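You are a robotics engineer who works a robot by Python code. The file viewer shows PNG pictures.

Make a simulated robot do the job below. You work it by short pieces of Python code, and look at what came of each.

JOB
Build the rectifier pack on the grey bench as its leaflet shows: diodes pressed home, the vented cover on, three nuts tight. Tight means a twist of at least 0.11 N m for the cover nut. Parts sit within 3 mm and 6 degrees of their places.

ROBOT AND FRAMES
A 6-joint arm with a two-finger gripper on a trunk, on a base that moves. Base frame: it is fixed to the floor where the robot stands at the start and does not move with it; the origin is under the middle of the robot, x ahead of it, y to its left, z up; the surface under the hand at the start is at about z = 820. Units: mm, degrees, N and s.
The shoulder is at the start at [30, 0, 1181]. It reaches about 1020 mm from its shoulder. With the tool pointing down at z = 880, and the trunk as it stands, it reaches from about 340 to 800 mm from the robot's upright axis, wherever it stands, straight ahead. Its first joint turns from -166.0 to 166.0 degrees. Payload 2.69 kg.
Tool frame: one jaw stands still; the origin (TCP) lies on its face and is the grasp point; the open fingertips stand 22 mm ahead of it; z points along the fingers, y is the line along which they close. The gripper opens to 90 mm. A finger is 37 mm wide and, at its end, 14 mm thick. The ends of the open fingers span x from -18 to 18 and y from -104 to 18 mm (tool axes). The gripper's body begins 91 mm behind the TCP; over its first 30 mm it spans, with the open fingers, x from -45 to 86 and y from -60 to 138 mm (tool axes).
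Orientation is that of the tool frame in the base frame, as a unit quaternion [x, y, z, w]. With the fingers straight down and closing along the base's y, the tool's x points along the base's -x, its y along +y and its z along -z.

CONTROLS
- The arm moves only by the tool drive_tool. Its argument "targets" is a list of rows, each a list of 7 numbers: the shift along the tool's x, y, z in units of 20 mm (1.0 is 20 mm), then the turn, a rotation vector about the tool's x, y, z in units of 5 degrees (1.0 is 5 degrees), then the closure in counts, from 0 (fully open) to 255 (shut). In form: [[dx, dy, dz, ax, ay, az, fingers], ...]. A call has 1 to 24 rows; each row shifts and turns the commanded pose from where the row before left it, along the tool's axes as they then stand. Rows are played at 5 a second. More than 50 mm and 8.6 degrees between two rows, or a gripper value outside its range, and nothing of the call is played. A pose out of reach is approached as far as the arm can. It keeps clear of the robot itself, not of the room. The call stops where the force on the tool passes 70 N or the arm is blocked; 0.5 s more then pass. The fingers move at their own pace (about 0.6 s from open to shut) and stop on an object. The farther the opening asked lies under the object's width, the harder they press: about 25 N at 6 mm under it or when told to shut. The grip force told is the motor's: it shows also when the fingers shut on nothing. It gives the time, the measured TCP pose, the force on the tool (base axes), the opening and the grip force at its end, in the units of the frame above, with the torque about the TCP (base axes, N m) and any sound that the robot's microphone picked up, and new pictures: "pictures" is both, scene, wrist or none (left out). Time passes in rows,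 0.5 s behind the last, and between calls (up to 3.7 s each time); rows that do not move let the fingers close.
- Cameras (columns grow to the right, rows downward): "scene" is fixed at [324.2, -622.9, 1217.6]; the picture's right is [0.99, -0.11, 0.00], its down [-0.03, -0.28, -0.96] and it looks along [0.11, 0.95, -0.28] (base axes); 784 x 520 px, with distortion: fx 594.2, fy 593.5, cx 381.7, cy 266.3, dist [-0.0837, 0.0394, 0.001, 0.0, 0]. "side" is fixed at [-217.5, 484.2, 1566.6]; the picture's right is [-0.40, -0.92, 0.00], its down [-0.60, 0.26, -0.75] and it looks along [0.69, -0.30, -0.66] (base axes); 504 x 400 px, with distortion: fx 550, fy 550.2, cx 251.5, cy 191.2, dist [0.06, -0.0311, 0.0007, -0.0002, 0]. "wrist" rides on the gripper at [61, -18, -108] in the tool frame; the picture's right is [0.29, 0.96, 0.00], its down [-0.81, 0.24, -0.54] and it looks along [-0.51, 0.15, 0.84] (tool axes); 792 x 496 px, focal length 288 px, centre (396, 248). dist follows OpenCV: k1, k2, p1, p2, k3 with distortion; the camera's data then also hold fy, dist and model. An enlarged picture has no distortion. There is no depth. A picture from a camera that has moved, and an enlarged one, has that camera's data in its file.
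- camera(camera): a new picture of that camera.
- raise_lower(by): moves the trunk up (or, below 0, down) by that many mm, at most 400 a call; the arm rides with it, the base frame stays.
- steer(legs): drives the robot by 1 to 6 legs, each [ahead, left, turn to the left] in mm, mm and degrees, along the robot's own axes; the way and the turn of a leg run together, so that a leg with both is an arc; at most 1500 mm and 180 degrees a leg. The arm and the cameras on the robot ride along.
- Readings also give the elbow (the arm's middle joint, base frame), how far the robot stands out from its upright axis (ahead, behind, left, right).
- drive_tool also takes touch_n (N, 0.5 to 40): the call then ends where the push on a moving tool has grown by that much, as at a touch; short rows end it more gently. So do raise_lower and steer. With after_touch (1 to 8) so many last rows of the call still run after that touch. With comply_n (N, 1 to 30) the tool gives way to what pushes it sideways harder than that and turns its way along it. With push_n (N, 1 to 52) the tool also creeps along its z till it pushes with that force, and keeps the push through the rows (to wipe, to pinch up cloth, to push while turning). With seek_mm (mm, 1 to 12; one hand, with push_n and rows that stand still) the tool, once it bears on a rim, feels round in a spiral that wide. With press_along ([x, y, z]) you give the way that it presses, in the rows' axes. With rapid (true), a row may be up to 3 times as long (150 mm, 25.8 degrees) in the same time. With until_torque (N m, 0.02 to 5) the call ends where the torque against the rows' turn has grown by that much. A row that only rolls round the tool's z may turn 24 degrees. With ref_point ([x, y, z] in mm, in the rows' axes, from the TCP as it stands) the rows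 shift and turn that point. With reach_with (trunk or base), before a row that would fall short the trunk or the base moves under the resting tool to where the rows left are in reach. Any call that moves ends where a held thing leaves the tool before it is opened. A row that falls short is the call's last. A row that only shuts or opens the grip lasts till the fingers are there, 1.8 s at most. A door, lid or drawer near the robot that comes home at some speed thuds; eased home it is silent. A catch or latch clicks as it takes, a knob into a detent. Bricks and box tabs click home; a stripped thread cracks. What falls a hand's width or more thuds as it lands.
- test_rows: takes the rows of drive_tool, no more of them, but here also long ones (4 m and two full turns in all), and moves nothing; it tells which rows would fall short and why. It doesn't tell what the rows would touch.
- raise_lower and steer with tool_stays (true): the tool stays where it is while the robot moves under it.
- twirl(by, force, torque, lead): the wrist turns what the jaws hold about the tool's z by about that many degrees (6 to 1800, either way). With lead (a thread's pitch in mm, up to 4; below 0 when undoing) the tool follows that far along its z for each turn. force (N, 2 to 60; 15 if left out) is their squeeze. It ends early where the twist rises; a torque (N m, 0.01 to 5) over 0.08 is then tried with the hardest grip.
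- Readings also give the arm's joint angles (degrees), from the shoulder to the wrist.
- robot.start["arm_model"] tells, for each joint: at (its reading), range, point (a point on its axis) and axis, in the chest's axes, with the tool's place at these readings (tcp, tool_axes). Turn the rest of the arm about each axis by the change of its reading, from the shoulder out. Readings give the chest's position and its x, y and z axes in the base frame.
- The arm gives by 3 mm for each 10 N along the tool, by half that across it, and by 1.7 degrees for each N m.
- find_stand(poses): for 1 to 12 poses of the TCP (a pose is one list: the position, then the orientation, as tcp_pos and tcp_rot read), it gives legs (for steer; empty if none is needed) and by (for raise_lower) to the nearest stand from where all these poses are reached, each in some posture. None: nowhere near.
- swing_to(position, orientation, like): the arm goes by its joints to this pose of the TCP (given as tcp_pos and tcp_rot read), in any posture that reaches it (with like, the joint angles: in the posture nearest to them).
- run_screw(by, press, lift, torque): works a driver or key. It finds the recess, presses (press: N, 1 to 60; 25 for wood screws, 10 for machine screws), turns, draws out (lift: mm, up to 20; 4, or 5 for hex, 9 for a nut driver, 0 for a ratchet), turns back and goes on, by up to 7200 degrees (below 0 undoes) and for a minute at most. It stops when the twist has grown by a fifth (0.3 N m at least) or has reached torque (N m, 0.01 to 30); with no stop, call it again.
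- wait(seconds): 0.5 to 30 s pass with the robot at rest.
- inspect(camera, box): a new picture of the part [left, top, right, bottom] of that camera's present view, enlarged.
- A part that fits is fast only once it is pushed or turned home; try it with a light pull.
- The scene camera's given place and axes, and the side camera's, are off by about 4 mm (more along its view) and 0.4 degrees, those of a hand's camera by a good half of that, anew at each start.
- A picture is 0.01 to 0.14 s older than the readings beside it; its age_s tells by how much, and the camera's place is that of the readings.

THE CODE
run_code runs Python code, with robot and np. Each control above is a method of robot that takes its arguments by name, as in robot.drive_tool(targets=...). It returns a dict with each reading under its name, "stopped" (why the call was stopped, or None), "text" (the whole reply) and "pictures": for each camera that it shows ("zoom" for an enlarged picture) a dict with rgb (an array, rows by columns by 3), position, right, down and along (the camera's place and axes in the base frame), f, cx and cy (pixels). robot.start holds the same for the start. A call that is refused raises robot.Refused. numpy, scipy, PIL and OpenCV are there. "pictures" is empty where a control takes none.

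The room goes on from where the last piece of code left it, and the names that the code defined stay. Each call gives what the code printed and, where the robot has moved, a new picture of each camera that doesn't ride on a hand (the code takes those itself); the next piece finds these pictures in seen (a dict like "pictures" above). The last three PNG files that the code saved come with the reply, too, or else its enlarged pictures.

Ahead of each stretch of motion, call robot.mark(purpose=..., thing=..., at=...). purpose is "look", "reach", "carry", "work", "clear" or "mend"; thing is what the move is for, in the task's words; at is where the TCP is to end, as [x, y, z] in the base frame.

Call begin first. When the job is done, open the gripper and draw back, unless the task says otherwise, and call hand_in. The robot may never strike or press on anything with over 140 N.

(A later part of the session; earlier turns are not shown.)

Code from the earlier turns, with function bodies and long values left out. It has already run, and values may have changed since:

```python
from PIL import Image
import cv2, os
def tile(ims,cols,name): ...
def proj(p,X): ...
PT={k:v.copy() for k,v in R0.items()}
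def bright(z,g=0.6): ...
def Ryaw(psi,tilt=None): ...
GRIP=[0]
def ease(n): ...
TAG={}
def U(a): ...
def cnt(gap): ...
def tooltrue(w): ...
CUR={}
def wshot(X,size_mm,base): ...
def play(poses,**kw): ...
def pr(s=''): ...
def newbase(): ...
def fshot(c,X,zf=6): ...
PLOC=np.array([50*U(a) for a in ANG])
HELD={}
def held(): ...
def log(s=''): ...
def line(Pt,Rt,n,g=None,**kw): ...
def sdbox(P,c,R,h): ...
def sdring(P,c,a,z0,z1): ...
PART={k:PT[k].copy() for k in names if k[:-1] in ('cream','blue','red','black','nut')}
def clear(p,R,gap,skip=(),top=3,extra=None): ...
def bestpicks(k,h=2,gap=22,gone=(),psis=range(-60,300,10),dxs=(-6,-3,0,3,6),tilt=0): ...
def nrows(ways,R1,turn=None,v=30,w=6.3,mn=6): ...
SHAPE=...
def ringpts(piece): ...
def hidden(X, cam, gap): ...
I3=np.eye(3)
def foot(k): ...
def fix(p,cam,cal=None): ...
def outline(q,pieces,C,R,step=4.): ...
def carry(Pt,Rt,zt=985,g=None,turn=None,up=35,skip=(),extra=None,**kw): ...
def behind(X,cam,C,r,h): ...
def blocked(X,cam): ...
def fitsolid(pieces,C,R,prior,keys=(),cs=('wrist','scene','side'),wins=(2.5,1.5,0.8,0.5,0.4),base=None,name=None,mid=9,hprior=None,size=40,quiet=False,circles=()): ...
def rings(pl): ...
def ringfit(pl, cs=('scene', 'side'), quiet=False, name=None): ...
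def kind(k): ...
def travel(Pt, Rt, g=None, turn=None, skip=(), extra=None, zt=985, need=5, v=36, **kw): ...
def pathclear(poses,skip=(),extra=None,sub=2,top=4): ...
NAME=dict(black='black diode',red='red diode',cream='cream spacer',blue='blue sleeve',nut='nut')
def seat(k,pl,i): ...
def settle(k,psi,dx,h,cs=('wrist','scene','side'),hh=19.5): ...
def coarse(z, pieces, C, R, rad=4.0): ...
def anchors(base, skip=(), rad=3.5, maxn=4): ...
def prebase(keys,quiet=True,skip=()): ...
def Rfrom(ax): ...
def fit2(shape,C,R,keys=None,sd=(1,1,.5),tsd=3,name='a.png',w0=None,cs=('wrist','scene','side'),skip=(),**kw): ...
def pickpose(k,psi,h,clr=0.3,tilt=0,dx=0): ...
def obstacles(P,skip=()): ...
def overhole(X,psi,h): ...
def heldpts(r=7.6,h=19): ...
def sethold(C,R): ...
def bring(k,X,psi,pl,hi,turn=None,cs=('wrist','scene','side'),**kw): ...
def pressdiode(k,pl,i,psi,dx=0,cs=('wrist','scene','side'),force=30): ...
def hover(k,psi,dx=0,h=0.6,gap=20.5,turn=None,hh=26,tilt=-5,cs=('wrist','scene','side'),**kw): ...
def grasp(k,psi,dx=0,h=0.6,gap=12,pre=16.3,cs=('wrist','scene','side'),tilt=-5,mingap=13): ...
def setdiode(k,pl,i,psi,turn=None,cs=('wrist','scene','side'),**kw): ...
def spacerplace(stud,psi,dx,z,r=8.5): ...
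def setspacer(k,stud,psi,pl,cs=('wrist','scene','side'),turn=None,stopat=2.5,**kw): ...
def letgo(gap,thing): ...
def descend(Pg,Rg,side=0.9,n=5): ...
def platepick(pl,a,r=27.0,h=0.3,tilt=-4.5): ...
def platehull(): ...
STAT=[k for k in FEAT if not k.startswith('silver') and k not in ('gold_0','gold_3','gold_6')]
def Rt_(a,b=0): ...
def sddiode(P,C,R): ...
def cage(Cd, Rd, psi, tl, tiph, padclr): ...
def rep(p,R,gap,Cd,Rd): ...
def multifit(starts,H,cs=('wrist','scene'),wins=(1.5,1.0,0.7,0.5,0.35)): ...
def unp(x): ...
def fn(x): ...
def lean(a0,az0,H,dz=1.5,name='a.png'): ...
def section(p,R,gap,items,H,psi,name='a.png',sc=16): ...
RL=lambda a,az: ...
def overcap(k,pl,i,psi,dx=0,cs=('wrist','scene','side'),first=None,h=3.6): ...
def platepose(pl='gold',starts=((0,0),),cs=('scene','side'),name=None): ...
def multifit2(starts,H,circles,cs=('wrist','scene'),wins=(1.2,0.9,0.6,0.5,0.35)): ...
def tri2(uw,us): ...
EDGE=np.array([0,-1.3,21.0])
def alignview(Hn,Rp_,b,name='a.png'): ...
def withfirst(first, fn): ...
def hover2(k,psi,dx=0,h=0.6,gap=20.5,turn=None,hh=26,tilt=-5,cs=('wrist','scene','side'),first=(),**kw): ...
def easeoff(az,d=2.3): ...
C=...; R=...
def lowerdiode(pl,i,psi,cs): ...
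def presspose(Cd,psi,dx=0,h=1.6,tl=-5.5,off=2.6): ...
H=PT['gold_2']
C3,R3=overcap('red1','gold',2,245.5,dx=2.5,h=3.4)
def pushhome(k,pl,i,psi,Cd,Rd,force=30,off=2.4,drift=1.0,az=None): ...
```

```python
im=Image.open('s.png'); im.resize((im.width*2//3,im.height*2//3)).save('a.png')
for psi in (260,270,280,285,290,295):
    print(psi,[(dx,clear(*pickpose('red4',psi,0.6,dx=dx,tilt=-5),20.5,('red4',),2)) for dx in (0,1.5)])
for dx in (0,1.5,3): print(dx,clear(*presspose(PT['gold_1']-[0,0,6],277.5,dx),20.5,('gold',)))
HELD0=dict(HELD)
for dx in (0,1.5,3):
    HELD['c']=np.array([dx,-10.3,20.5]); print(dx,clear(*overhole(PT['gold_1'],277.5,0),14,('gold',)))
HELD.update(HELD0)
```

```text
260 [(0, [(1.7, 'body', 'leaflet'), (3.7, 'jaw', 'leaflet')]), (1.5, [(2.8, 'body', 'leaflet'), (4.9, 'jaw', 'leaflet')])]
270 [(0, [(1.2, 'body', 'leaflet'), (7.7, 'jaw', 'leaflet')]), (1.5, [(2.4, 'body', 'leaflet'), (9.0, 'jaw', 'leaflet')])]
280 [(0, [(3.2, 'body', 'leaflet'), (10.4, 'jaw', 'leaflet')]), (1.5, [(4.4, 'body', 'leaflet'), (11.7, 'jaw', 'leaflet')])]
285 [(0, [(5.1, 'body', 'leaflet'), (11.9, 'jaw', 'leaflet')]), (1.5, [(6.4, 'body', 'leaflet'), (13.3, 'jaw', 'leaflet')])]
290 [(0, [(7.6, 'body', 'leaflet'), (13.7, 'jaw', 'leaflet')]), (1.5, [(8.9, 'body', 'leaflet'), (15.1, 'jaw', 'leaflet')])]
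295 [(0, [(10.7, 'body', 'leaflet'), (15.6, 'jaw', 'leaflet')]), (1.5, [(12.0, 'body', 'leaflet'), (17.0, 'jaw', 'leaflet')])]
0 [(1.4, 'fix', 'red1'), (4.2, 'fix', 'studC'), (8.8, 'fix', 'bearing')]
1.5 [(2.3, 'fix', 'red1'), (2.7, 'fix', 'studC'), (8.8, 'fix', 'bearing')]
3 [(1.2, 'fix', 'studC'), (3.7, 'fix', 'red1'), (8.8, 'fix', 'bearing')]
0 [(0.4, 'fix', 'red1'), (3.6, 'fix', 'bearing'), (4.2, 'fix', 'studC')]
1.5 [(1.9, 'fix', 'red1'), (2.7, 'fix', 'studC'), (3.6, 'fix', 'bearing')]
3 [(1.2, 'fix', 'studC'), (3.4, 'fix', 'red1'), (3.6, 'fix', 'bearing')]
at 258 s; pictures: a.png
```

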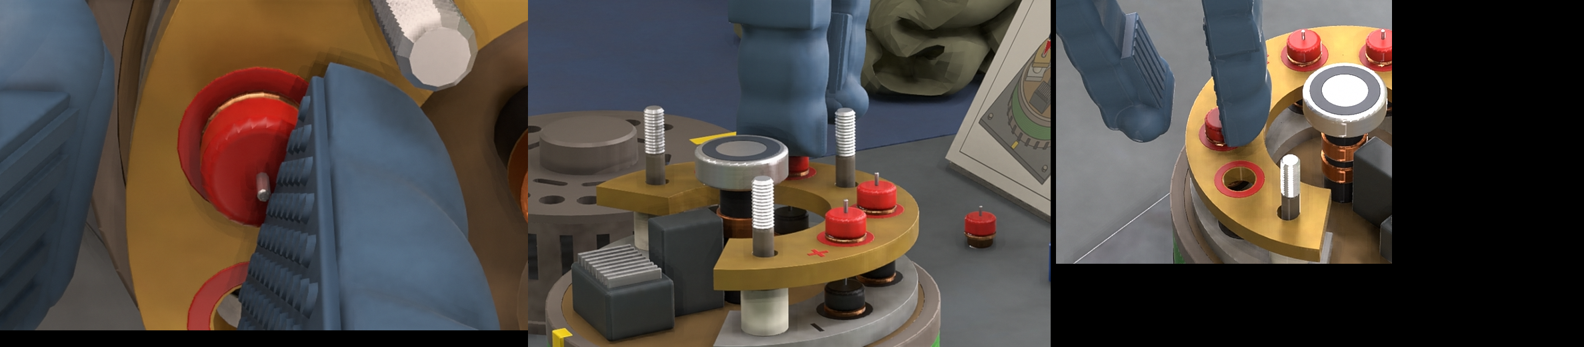

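```python
hover2('red4',291,dx=1.8,first=easeoff(245+15,0.7))
ringfit('gold',name='b.png')
for k,i in (('red3',4),('red2',5),('red1',2)): PART[k][:2]=PT[f'gold_{i}'][:2]
```

```text
at pick [(9.7, 'body', 'leaflet'), (15.8, 'jaw', 'leaflet'), (20.6, 'fix', 'leaflet')]
12 rows (1, 0) [(4.5, 1, 'fix', 'studA'), (5.7, 0, 'fix', 'red1'), (11.3, 0, 'fix', 'bearing'), (11.7, 11, 'fix', 'red4')]
t 261.7 tcp [490.6 410.5 868.2] yaw 290.97 tilt [-4.49  0.33] F [0.0, 0.3, 0.3] T [0.01, -0.01, 0.04] gap 20.0 grip 0.0 stopped None q [-43.3, 55.5, 0.0, 86.3, -6.7, 39.6, -152.4]
wrist n128 72%, scene n54 81%, side n65 66% | blue3:6.7
  part [489.53 416.38 820.86] axis(deg) [0.02 0.02] sd [0.03 0.04 0.03 0.05 0.05] in tool [  0.26 -13.95  46.32] [0.35 4.5 ]
  hand tool [492.72 406.61 868.13] tip [493.42 405.11 847.2 ] yaw 291.00 tilt [-4.51  0.32]
  moved [ 0.05 -0.01  0.03] off aim [ 1.65 -0.6  -0.09]
gold moved [-0.04  1.11 -0.02] now off the base [  0.36   0.49 -30.63] -0.14 [113, 209] inliers 0.80 sd [0.02 0.02 0.02]
at 262 s; pictures: scene, side, a.png, b.png
```

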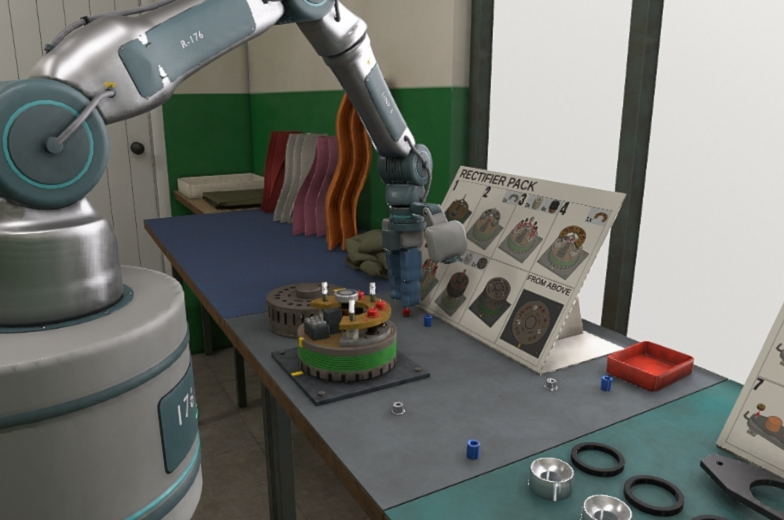

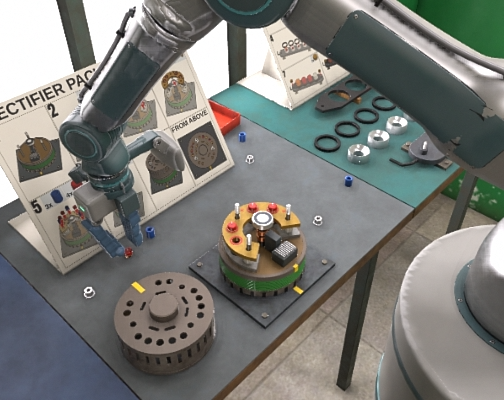

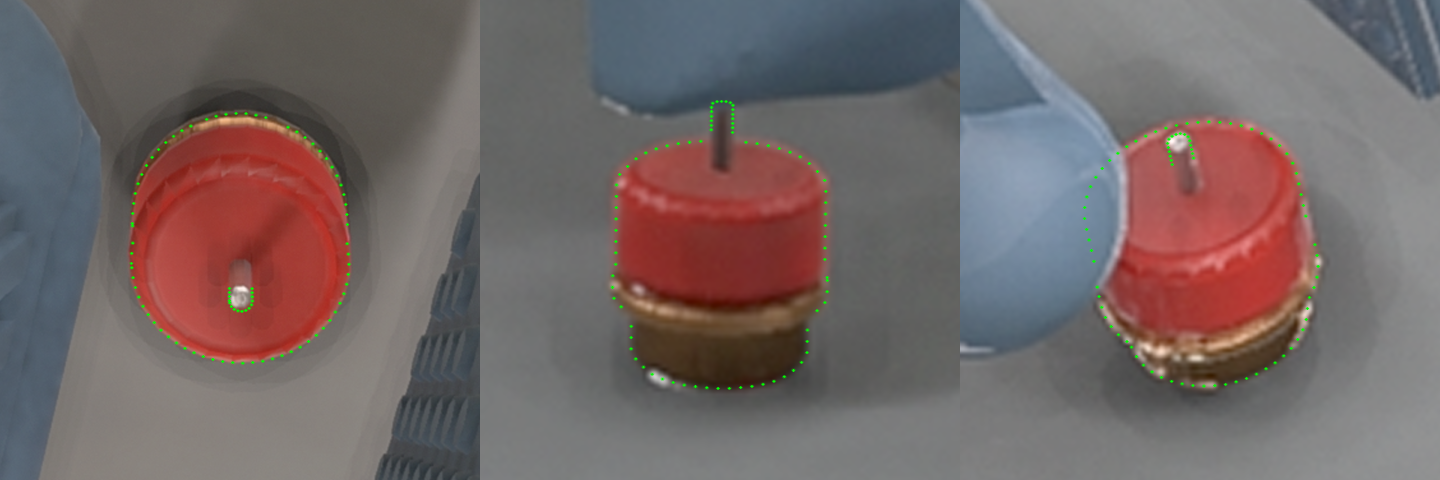

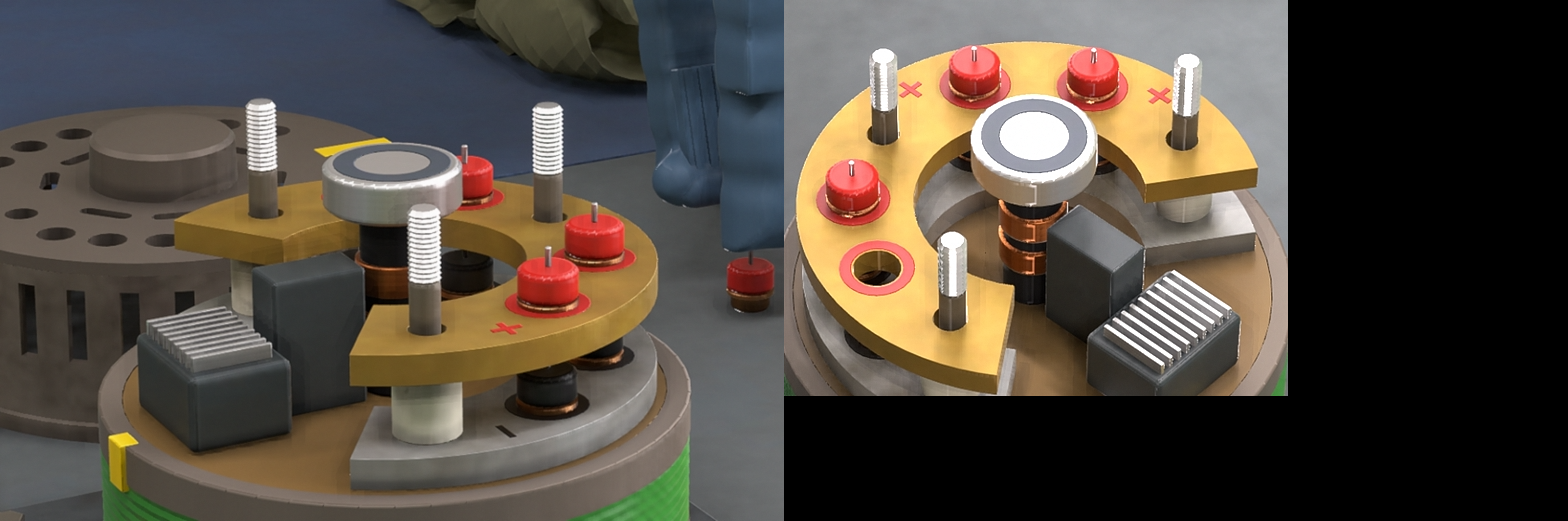

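```python
C,R=grasp('red4',291,dx=1.8)
```

```text
t 263.0 tcp [488.9 410.1 843.4] yaw 290.89 tilt [-4.88 -0.08] F [-0.2, 0.0, 0.2] T [0.0, 0.02, -0.01] gap 20.0 grip 0.2 stopped None q [-43.6, 58.4, 0.0, 85.2, -7.4, 38.4, -151.4]
wrist n124 66%, side n77 60% | blue3:18.5
  part [489.7  416.22 820.85] axis(deg) [0.03 0.05] sd [0.07 0.04 0.05 0.09 0.1 ] in tool [  0.67 -10.25  23.04] [-0.02  4.93]
  hand tool [492.05 408.32 844.7 ] tip [492.68 406.61 823.78] yaw 291.02 tilt [-4.97 -0.06]
  to go (tool) [-1.16  0.13  2.48]
Traceback (most recent call last):
  File "code119", line 1, in <module>
    C,R=grasp('red4',291,dx=1.8)
        ~~~~~^^^^^^^^^^^^^^^^^^^
  File "code66", line 12, in grasp
    Pg,_=pickpose(k,yaw(Rt),h,dx=dx,tilt=tiltof(Rt)[0],clr=0.3); e=(Pg-p)@Ryaw(yaw(Rt)); print('  to go (tool)',e); assert np.abs(e[1:]).max()<1.8 and abs(e[0])<2.5 and e[2]>-1
                                                                                                                           ^^^^^^^^^^^^^^^^^^^^^^^^^^^^^^^^^^^^^^^^^^^^^^^^^^^^^
AssertionError
at 263 s; pictures: scene, side, a.png
```

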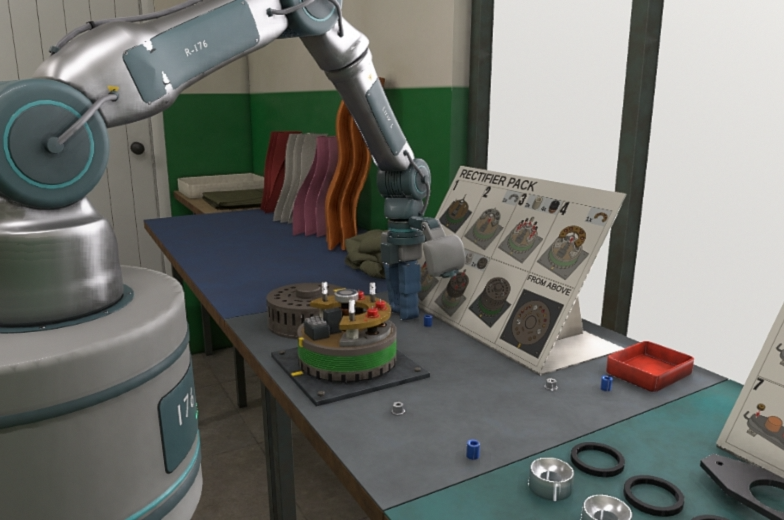

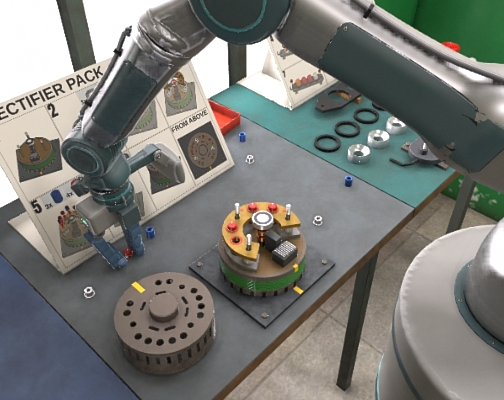

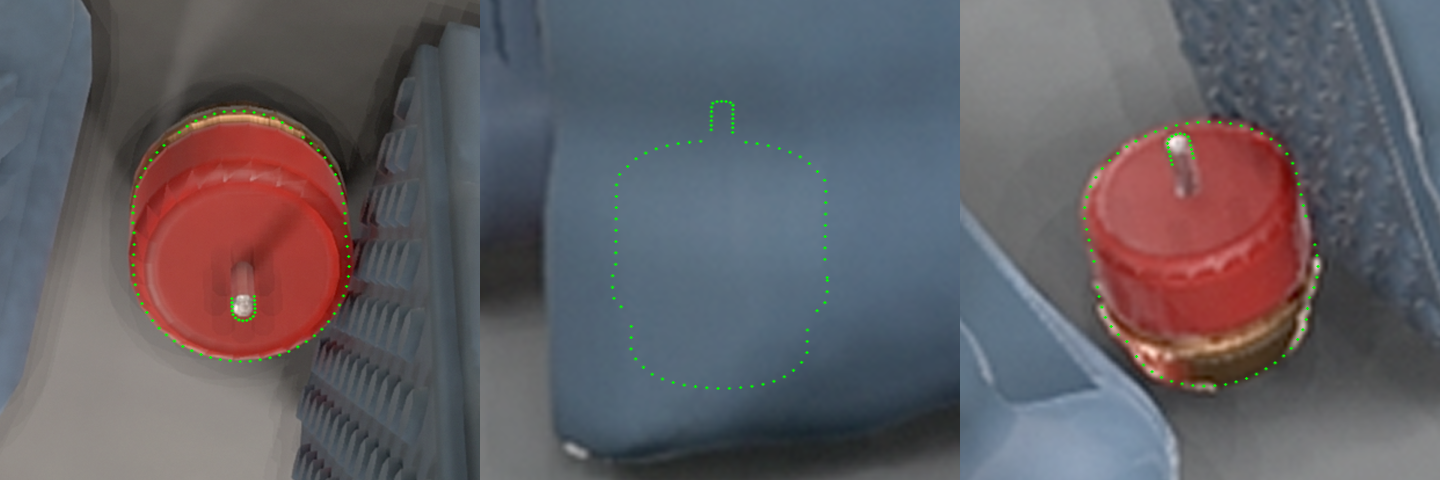

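```python
def fitat(shape,C,R,want,sd=(.5,.5,.1),tsd=0.1,cs=('wrist','scene','side'),name='a.png',wins=(0.9,0.6,0.45,0.3),**kw):
    b=newbase(); b['st']=[]; b['cz']=[]; t=b['tag']; TAG[t]=np.zeros(6); p_,R_=tooltrue(b); J=np.zeros((3,3))
    for j in range(3):
        TAG[t][j]=1; J[:,j]=tooltrue(b)[0]-p_; TAG[t][j]=0
    TAG[t][:3]=np.linalg.solve(J,np.array(want)-p_); CUR.update(p=np.array(want),R=R_)
    return fitsolid(SHAPE[shape] if isinstance(shape,str) else shape,C,R,[*sd,tsd,tsd],(),base=b,wins=wins,cs=cs,hprior=np.array([5,5,5,.1,.1,.1]),name=name,**kw)
PART['red4'][:2]=[489.53,416.38]
Pg,Rg=pickpose('red4',291,0.6,dx=1.8,tilt=-5,clr=0.4); print(Pg)
C,R=fitat('diode',foot('red4'),I3,Pg,sd=(.1,.1,.05))
```

```text
[490.87 407.86 842.22]
wrist n120 72%, side n76 59% | 
  part [489.63 416.31 820.86] axis(deg) [0.05 0.02] sd [0.06 0.04 0.05 0.09 0.1 ] in tool [  0.57 -10.24  23.24] [-0.07  4.95]
  hand tool [492.08 408.47 844.9 ] tip [492.69 406.77 823.98] yaw 291.02 tilt [-4.95 -0.12]
at 263 s; pictures: a.png
```

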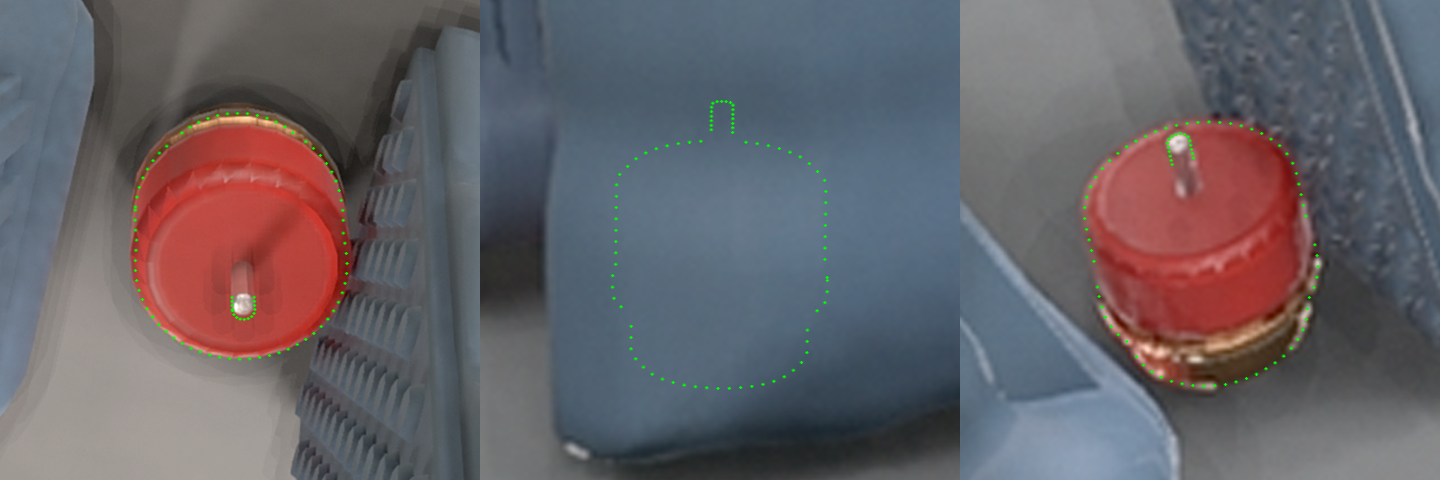

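```python
res=[]
for j,dz in enumerate((-1.0,0.5)):
    w=np.array([492.08,408.47,844.9]); ray=(foot('red4')+[0,0,9]-(w+Rg@[61,-18,-108])); ray/=-ray[2]; w=w+ray*(844.9-842.2-dz)
    C,R=fitat('diode',foot('red4'),I3,w,sd=(.1,.1,.05),wins=(0.3,0.25,0.25),name='ab'[j]+'.png'); res.append((CUR['p'].copy(),CUR['R'].copy()))
zs=fshot('scene',foot('red4')+[0,0,8],6); q=fix(zs,'scene'); im=cv2.resize(bright(zs,.7)['rgb'][130:390,196:588],None,fx=3,fy=3,interpolation=cv2.INTER_CUBIC)
for (p_,col) in ((res[0][0],(0,255,0)),(np.array([492.08,408.47,844.9]),(255,0,0))):
    P=p_+np.array([[x,yy,21] for x in np.arange(-18,18.1,2) for yy in (-1.3,12)])@Rg.T
    for m in (proj(q,P)-[196,130])*3+1: cv2.circle(im,(int(m[0]),int(m[1])),2,col,-1)
Image.fromarray(im).save('c.png')
```

```text
wrist n130 82%, side n82 65% | 
  part [489.6  416.34 820.85] axis(deg) [0.07 0.03] sd [0.06 0.04 0.05 0.09 0.09] in tool [  2.6  -10.55  19.8 ] [-0.02  4.93]
  hand tool [490.36 407.2  841.49] tip [490.98 405.5  820.57] yaw 291.02 tilt [-4.94 -0.09]
wrist n122 83%, side n78 60% | 
  part [489.62 416.31 820.86] axis(deg) [0.02 0.02] sd [0.06 0.04 0.05 0.09 0.1 ] in tool [  1.76 -10.41  21.24] [-0.12  4.93]
  hand tool [491.1  407.73 842.92] tip [491.7  406.02 822.  ] yaw 291.02 tilt [-4.94 -0.14]
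at 263 s; pictures: a.png, b.png, c.png
```

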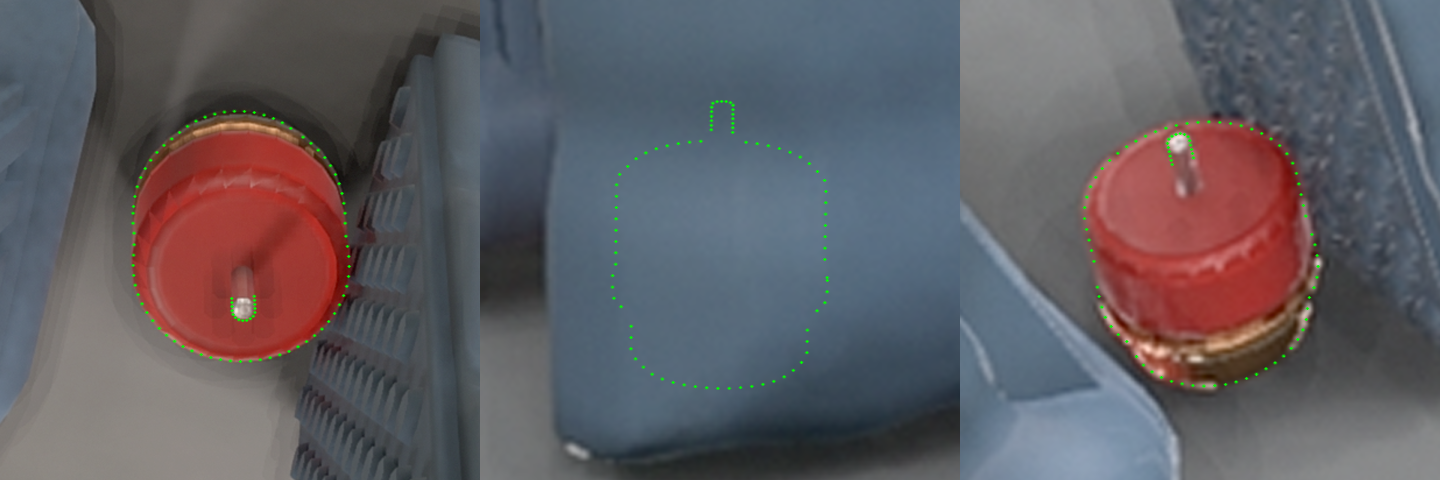

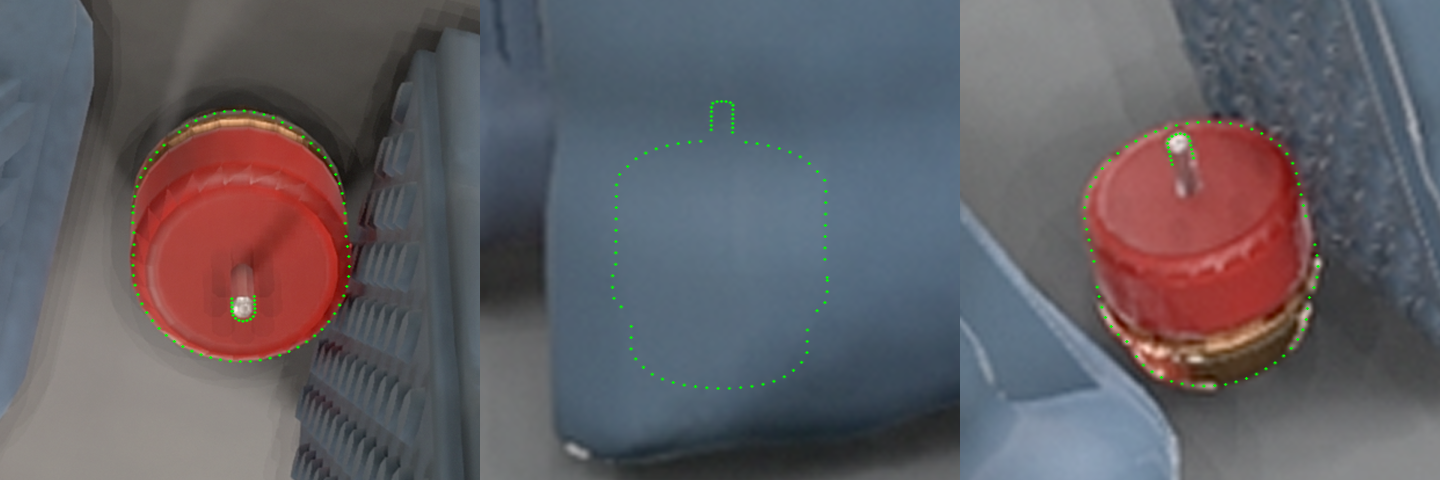

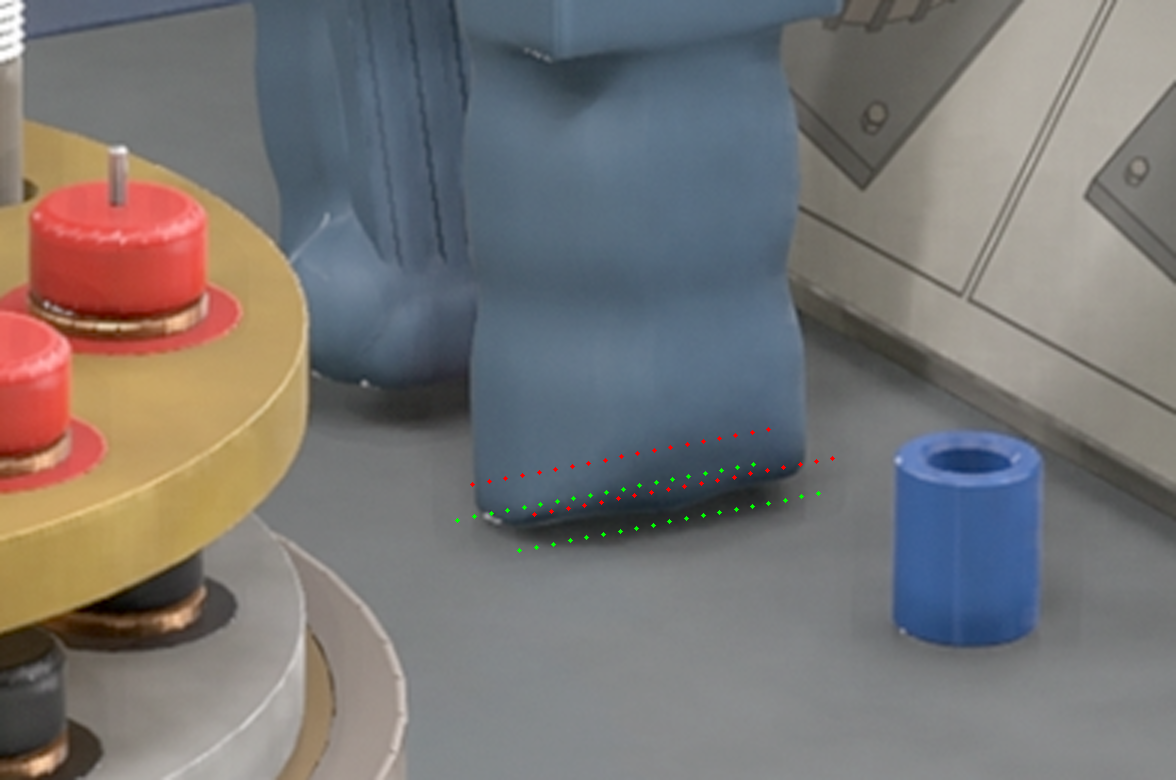

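```python
CUR.update(p=np.array([490.95,407.6,842.65]),R=res[1][1]); p,Rt=CUR['p'],CUR['R']; q=p-[0,0,0.4]
r=play([(q,Rt,cnt(16.3))]*2+[(q,Rt,cnt(12))]*2)
C,R=fitat('diode',foot('red4'),RL(1.5,291),q,sd=(.5,.5,.1),tsd=1.5,wins=(0.45,0.3,0.25),name='b.png'); sethold(C,R)
```

```text
t 264.4 tcp [488.8 410.  843.2] yaw 290.76 tilt [-5.1  -0.12] F [0.5, -1.7, 2.9] T [-0.02, -0.03, 0.0] gap 13.8 grip 11.9 stopped None q [-43.7, 58.5, 0.0, 85.0, -7.5, 38.6, -151.2]
  > mean force: [0.39, -0.57, 1.66]
wrist n85 91%, side n53 70% | 
  part [489.94 415.89 820.86] axis(deg) [ 1.3  -1.07] sd [0.12 0.06 0.1  0.24 0.34] in tool [  1.86 -10.21  20.67] [0.69 6.64]
  hand tool [491.22 407.49 842.37] tip [491.85 405.7  821.46] yaw 290.98 tilt [-5.2  -0.15]
at 264 s; pictures: scene, side, b.png
```

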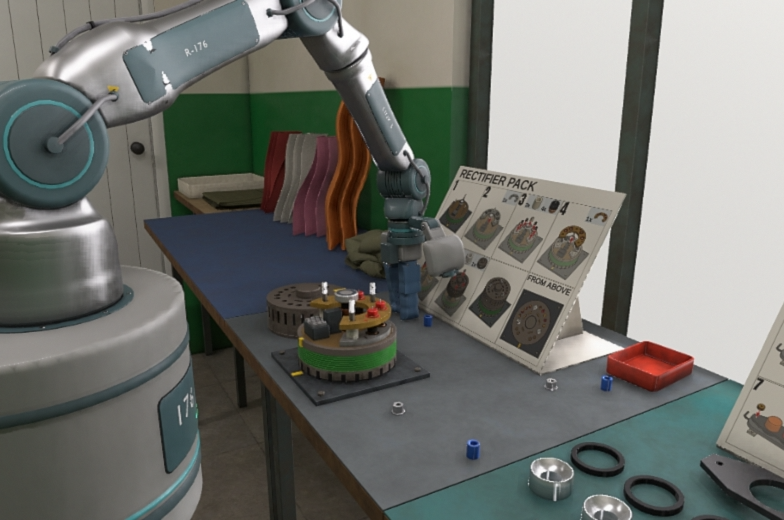

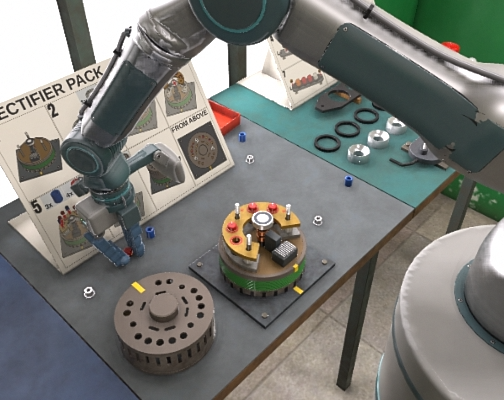

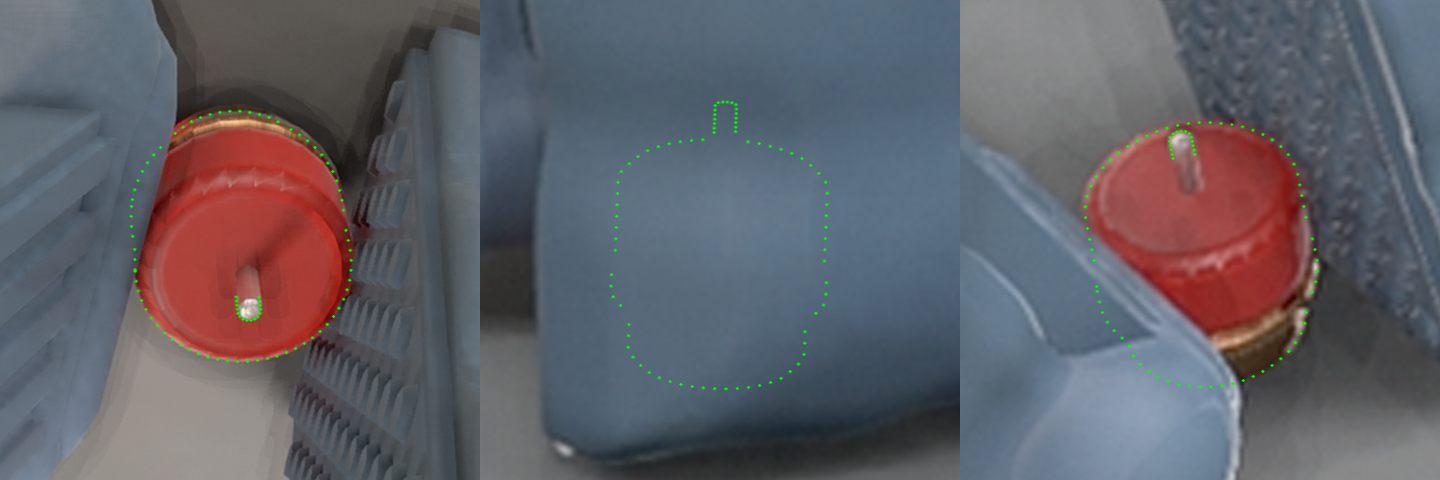

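```python
Cd,Rd=setdiode('red4','gold',1,277.5); print(clear(CUR['p'],CUR['R'],14,('gold',)))
```

```text
at place [(2.3, 'fix', 'red1'), (2.5, 'fix', 'studC'), (4.8, 'fix', 'bearing')]
11 rows (0.5, 0) [(7.1, 10, 'fix', 'studC'), (12.5, 0, 'body', 'leaflet'), (14.3, 10, 'fix', 'bearing'), (17.6, 10, 'held', 'studC')]
t 267.1 tcp [357.4 253.4 974. ] yaw 277.93 tilt [-6.78 -0.01] F [0.3, 0.6, 0.2] T [-0.04, 0.04, -0.03] gap 13.8 grip 11.6 stopped None q [-41.0, 26.7, 0.0, 125.9, -11.1, 31.5, -137.3]
Traceback (most recent call last):
  File "code53", line 19, in prebase
    base=newbase(); p,R=toolfromcam(base); CUR.update(p=p,R=R); st=statics(keys,base,rad=4)
                                                                   ~~~~~~~^^^^^^^^^^^^^^^^^
  File "code21", line 29, in statics
    r,pol=FEAT[k][:2]; z=wshot(PT[k],max(30,4.5*r),base); f=findcirc(z,PT[k],r,pol,rad=rad)
                                                            ~~~~~~~~^^^^^^^^^^^^^^^^^^^^^^^
  File "code21", line 20, in findcirc
    X1=search(z,X,r,pol,n,rad,kw.get('arc',(0,360)),kw.get('chan')); return fitcirc(z,X1,r,w=max(2.5,0.4*z['pxmm']),pol=pol,n=n,**kw)
  File "code21", line 18, in search
    oo,d=ray(p,*(c0+best)); nn=np.array(n,float); return oo+d*((X-oo)@nn)/(d@nn)
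         ~~~^^^^^^^^^^^^^^
TypeError: 'numpy.ndarray' object is not callable
at 267 s; pictures: scene, side, 3451_zoom.png
```

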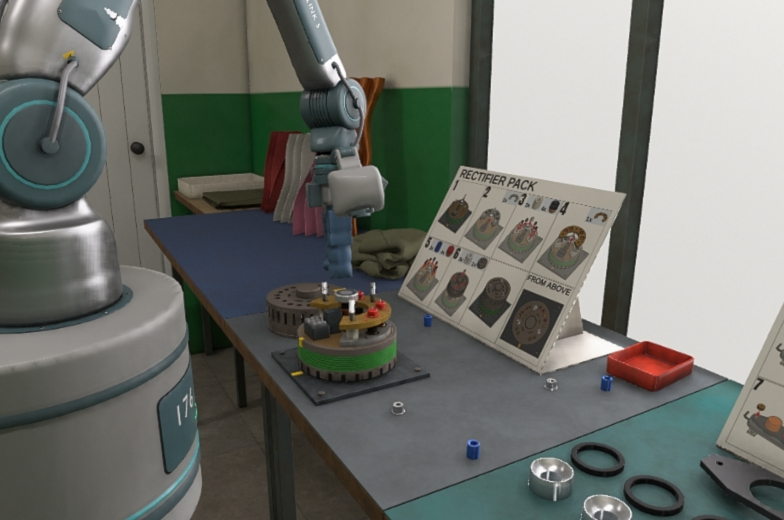

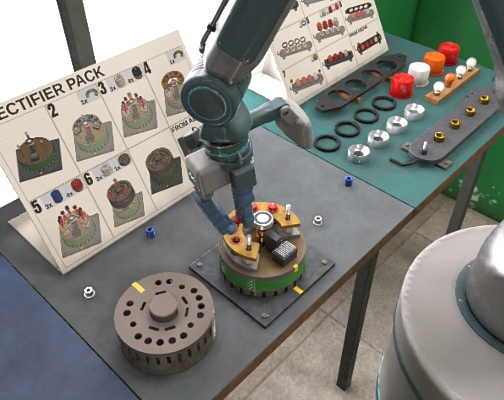

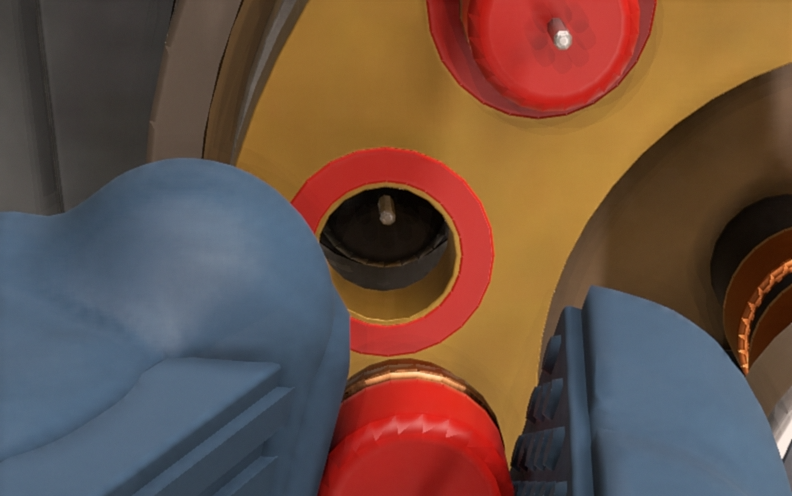

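```python
import linecache,re,ast
srcs={k:''.join(v[2]) for k,v in linecache.cache.items() if re.fullmatch(r'code\d+',k) and len(v)>2}
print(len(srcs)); defs={}
for k in sorted(srcs,key=lambda s:int(s[4:])):
    try: t_=ast.parse(srcs[k])
    except Exception: continue
    for n_ in t_.body:
        if isinstance(n_,ast.FunctionDef): defs[n_.name]=(k,ast.get_source_segment(srcs[k],n_))
lost=[n_ for n_ in defs if not callable(globals().get(n_))]; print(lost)
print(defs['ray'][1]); exec(defs['ray'][1],globals())
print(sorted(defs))
```

```text
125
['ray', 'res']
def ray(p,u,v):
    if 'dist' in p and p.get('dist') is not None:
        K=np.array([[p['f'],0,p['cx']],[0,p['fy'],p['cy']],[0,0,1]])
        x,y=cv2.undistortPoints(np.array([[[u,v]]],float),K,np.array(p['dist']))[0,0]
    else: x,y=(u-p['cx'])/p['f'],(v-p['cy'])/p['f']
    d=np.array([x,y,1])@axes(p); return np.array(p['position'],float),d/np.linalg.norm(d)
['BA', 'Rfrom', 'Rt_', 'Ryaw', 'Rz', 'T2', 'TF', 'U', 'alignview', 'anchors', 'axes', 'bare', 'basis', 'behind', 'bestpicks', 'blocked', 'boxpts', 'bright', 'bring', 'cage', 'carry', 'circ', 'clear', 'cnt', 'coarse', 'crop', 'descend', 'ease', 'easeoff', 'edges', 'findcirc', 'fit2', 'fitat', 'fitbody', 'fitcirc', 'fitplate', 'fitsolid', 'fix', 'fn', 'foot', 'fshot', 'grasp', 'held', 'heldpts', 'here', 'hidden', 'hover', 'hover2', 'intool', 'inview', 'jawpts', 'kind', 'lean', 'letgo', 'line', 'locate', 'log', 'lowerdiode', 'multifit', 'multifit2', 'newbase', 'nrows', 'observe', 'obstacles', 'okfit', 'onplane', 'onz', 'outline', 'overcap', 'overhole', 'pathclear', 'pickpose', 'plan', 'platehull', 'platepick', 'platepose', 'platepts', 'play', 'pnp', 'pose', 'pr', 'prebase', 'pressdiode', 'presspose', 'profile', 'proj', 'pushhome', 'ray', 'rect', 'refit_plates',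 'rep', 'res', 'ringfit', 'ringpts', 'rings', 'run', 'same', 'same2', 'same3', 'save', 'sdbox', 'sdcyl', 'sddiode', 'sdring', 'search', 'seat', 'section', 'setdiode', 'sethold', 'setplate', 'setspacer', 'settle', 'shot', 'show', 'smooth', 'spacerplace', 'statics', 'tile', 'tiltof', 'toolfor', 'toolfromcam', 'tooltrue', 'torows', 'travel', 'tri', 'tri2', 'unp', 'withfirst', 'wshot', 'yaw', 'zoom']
at 267 s; pictures: none, as the robot has not moved
```

```python
H=PT['gold_1']; psi=277.5; cs=('wrist','scene','side')
C,R=fit2('diode',held,None,name='a.png',circles=rings('gold'),tsd=1.5); print('  error',C-H); sethold(C,R)
assert np.hypot(*(C-H)[:2])<6 and np.degrees(np.hypot(*R[:2,2]))<5
print('at place',clear(*overhole(H,psi,0),14,('gold',)))
if np.hypot(*(C-H)[:2])>1.3:
    r=line(*overhole(H,psi,948.5-H[2]),3); C,R=fit2('diode',held,None,name='a.png',circles=rings('gold'),tsd=0.7); print('  error',C-H); sethold(C,R)
Cd,Rd=lowerdiode('gold',1,psi,cs); print(clear(CUR['p'],CUR['R'],14,('gold',)))
```

```text
wrist n99 92%, side n60 73%, ring n39 100%, ring n58 100%, ring n50 100%, ring n49 100%, ring n38 100% | gold_2:0.3 gold_4:0.3 gold_5:0.2 bearing:0.6 cov0:1.0 cov6:0.6
  part [359.16 257.53 953.08] axis(deg) [0.03 0.18] sd [0.05 0.06 0.05 0.27 0.26] in tool [  2.54 -10.22  19.89] [0.02 6.64]
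  hand tool [357.72 249.47 974.04] tip [358.05 247.   953.19] yaw 277.88 tilt [-6.83 -0.03]
  error [-0.8  -0.04 36.55]
at place [(1.8, 'fix', 'studC'), (3.0, 'fix', 'red1'), (4.8, 'fix', 'bearing')]
t 268.2 tcp [358.8 252.4 939.9] yaw 277.35 tilt [-6.44  0.05] F [-0.2, 0.0, -0.3] T [-0.01, -0.03, 0.0] gap 13.8 grip 12.6 stopped None q [-40.8, 31.1, 0.0, 126.1, -12.2, 26.6, -135.5]
gold moved [-0.03  0.03  0.01] now off the base [  0.34   0.51 -30.63] -0.13 [113, 83] inliers 0.70 sd [0.02 0.03 0.03]
wrist n100 86%, side n54 70%, ring n17 94%, ring n51 100%, ring n49 100%, ring n49 100%, ring n47 100% | gold_2:0.7 gold_4:0.1 gold_5:0.3 bearing:0.4 cov0:2.2
  part [360.02 258.37 918.99] axis(deg) [-0.17 -0.46] sd [0.05 0.07 0.04 0.26 0.24] in tool [  2.72 -10.29  19.76] [-0.24  6.83]
  hand tool [358.37 250.07 939.77] tip [358.67 247.75 918.9 ] yaw 277.42 tilt [-6.41 -0.01]
  error [0.1  0.77 2.46]
t 270.0 tcp [358.6 252.  937.4] yaw 277.35 tilt [-6.44  0.05] F [1.2, -0.2, 0.8] T [0.03, -0.04, 0.01] gap 13.8 grip 12.3 stopped stopped in row 5: the force on the tool changed by as much as was asked; the commanded pose now lies on the row's line, as far along as the tool got q [-40.7, 31.4, 0.0, 126.2, -12.4, 26.3, -135.3]
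  > stopped in row 5: the force on the tool changed by as much as was asked; the commanded pose now lies on the row's line, as far along as the tool got
gold moved [-0.09 -0.1   0.13] now off the base [  0.25   0.41 -30.63] 0.00 [112, 77] inliers 0.71 sd [0.02 0.03 0.03]
wrist n95 88%, side n53 77%, ring n17 94%, ring n52 100%, ring n49 100%, ring n49 100%, ring n45 100% | gold_2:0.6 gold_4:0.3 bearing:0.2 cov0:2.2
  part [359.85 257.27 917.06] axis(deg) [-1.19  0.03] sd [0.05 0.07 0.04 0.27 0.25] in tool [  2.94 -10.09  19.8 ] [-1.21  6.23]
  hand tool [357.96 249.14 937.87] tip [358.25 246.81 917.  ] yaw 277.39 tilt [-6.43 -0.04]
  error [ 0.13 -0.22  0.53]
[(1.3, 'fix', 'studC'), (3.5, 'fix', 'red1'), (4.5, 'fix', 'bearing')]
at 270 s; pictures: scene, side, a.png, b.png
```

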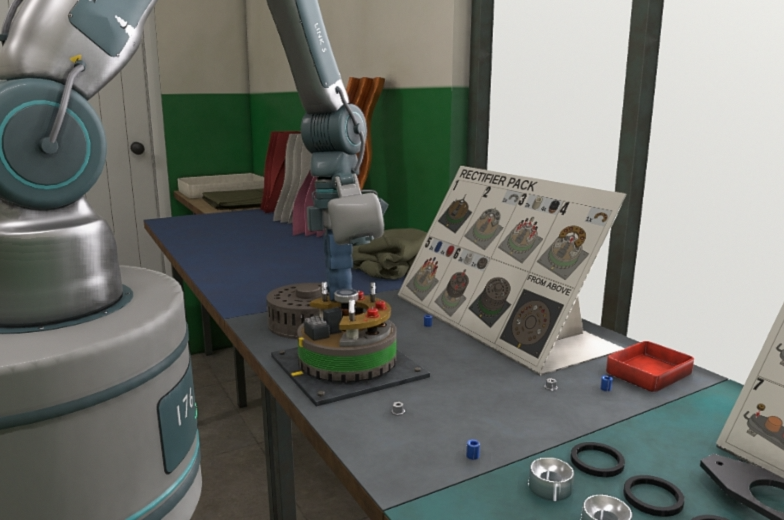

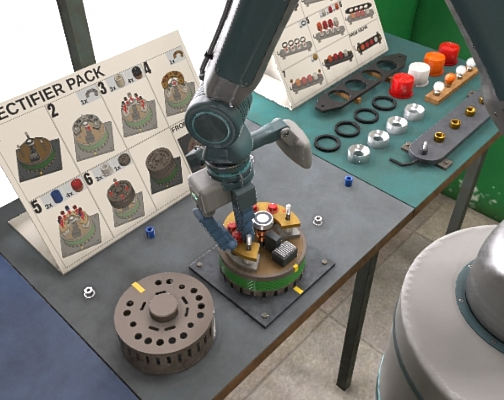

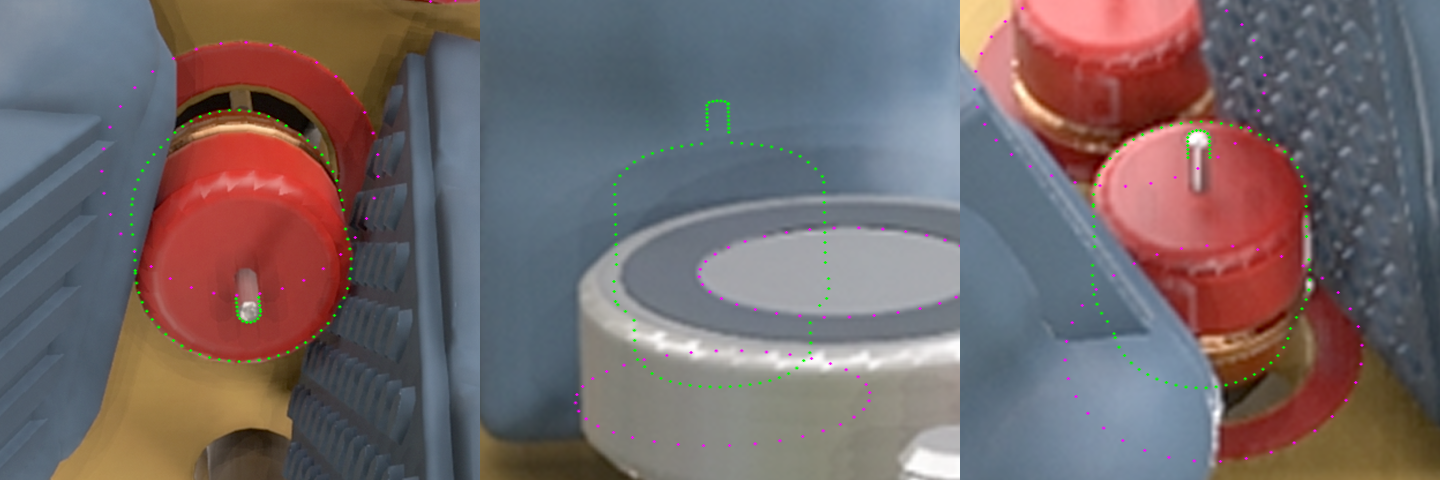

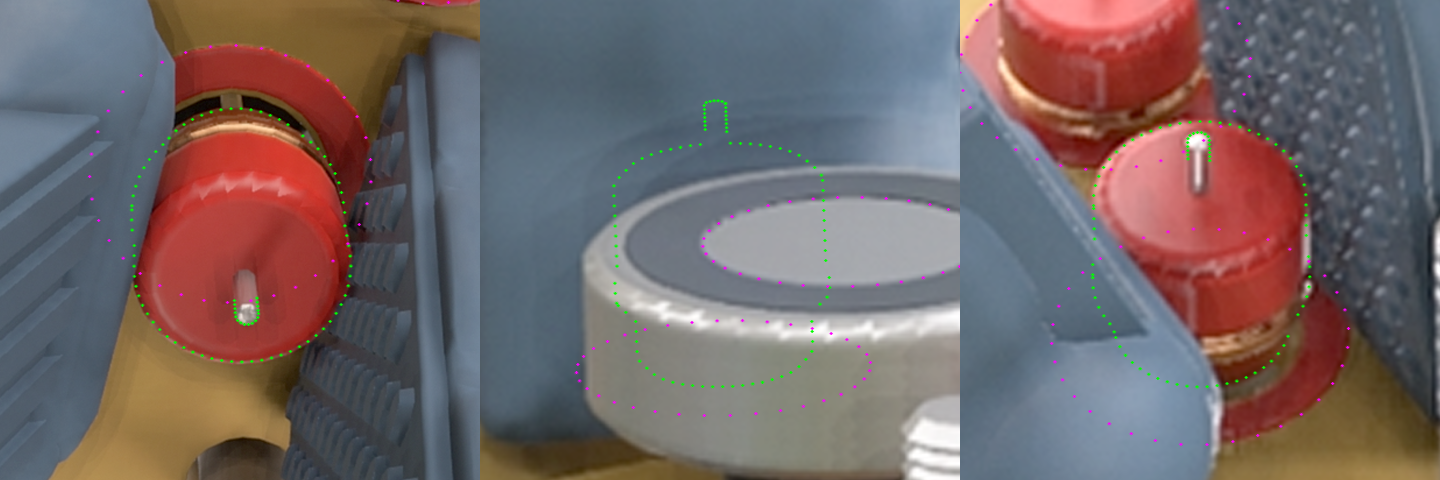

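```python
H=PT['gold_1']; robot.mark(purpose='work',thing='red diode',at=presspose(H-[0,0,5],277.5,1.5,h=0)[0].tolist())
C3,R3=overcap('red4','gold',1,277.5,dx=1.5,h=3.4)
print('edge rel diode',(CUR['p']+CUR['R']@EDGE-C3)@Ryaw(277.5), clear(CUR['p']-[0,0,9],CUR['R'],20,('gold',)))
```

```text
t 271.9 tcp [359.3 258.6 956.4] yaw 277.46 tilt [-5.86  0.08] F [-0.8, 0.0, -0.1] T [0.04, 0.0, -0.01] gap 19.9 grip 0.0 stopped None q [-41.1, 29.1, 0.0, 125.7, -10.4, 28.5, -137.0]
wrist n92 85%, side n62 50%, ring n35 91%, ring n54 100%, ring n49 100%, ring n49 100%, ring n52 100% | gold_1:0.8 gold_2:0.4 gold_4:0.3 gold_5:0.2 bearing:0.4 cov0:1.0 cov6:0.8
  part [359.02 257.72 916.15] axis(deg) [-0.74  0.61] sd [0.05 0.06 0.05 0.24 0.3 ] in tool [ 0.73 -6.16 39.33] [-0.51  5.05]
  hand tool [358.48 255.45 955.9 ] tip [358.8  253.37 935.  ] yaw 277.34 tilt [-5.76  0.14]
  stands [-0.73  0.15 -0.38]
edge rel diode [ -0.78   2.99 -18.72] [(2.2, 'fix', 'red1'), (2.6, 'fix', 'studC'), (9.8, 'fix', 'bearing')]
at 272 s; pictures: scene, side, a.png
```

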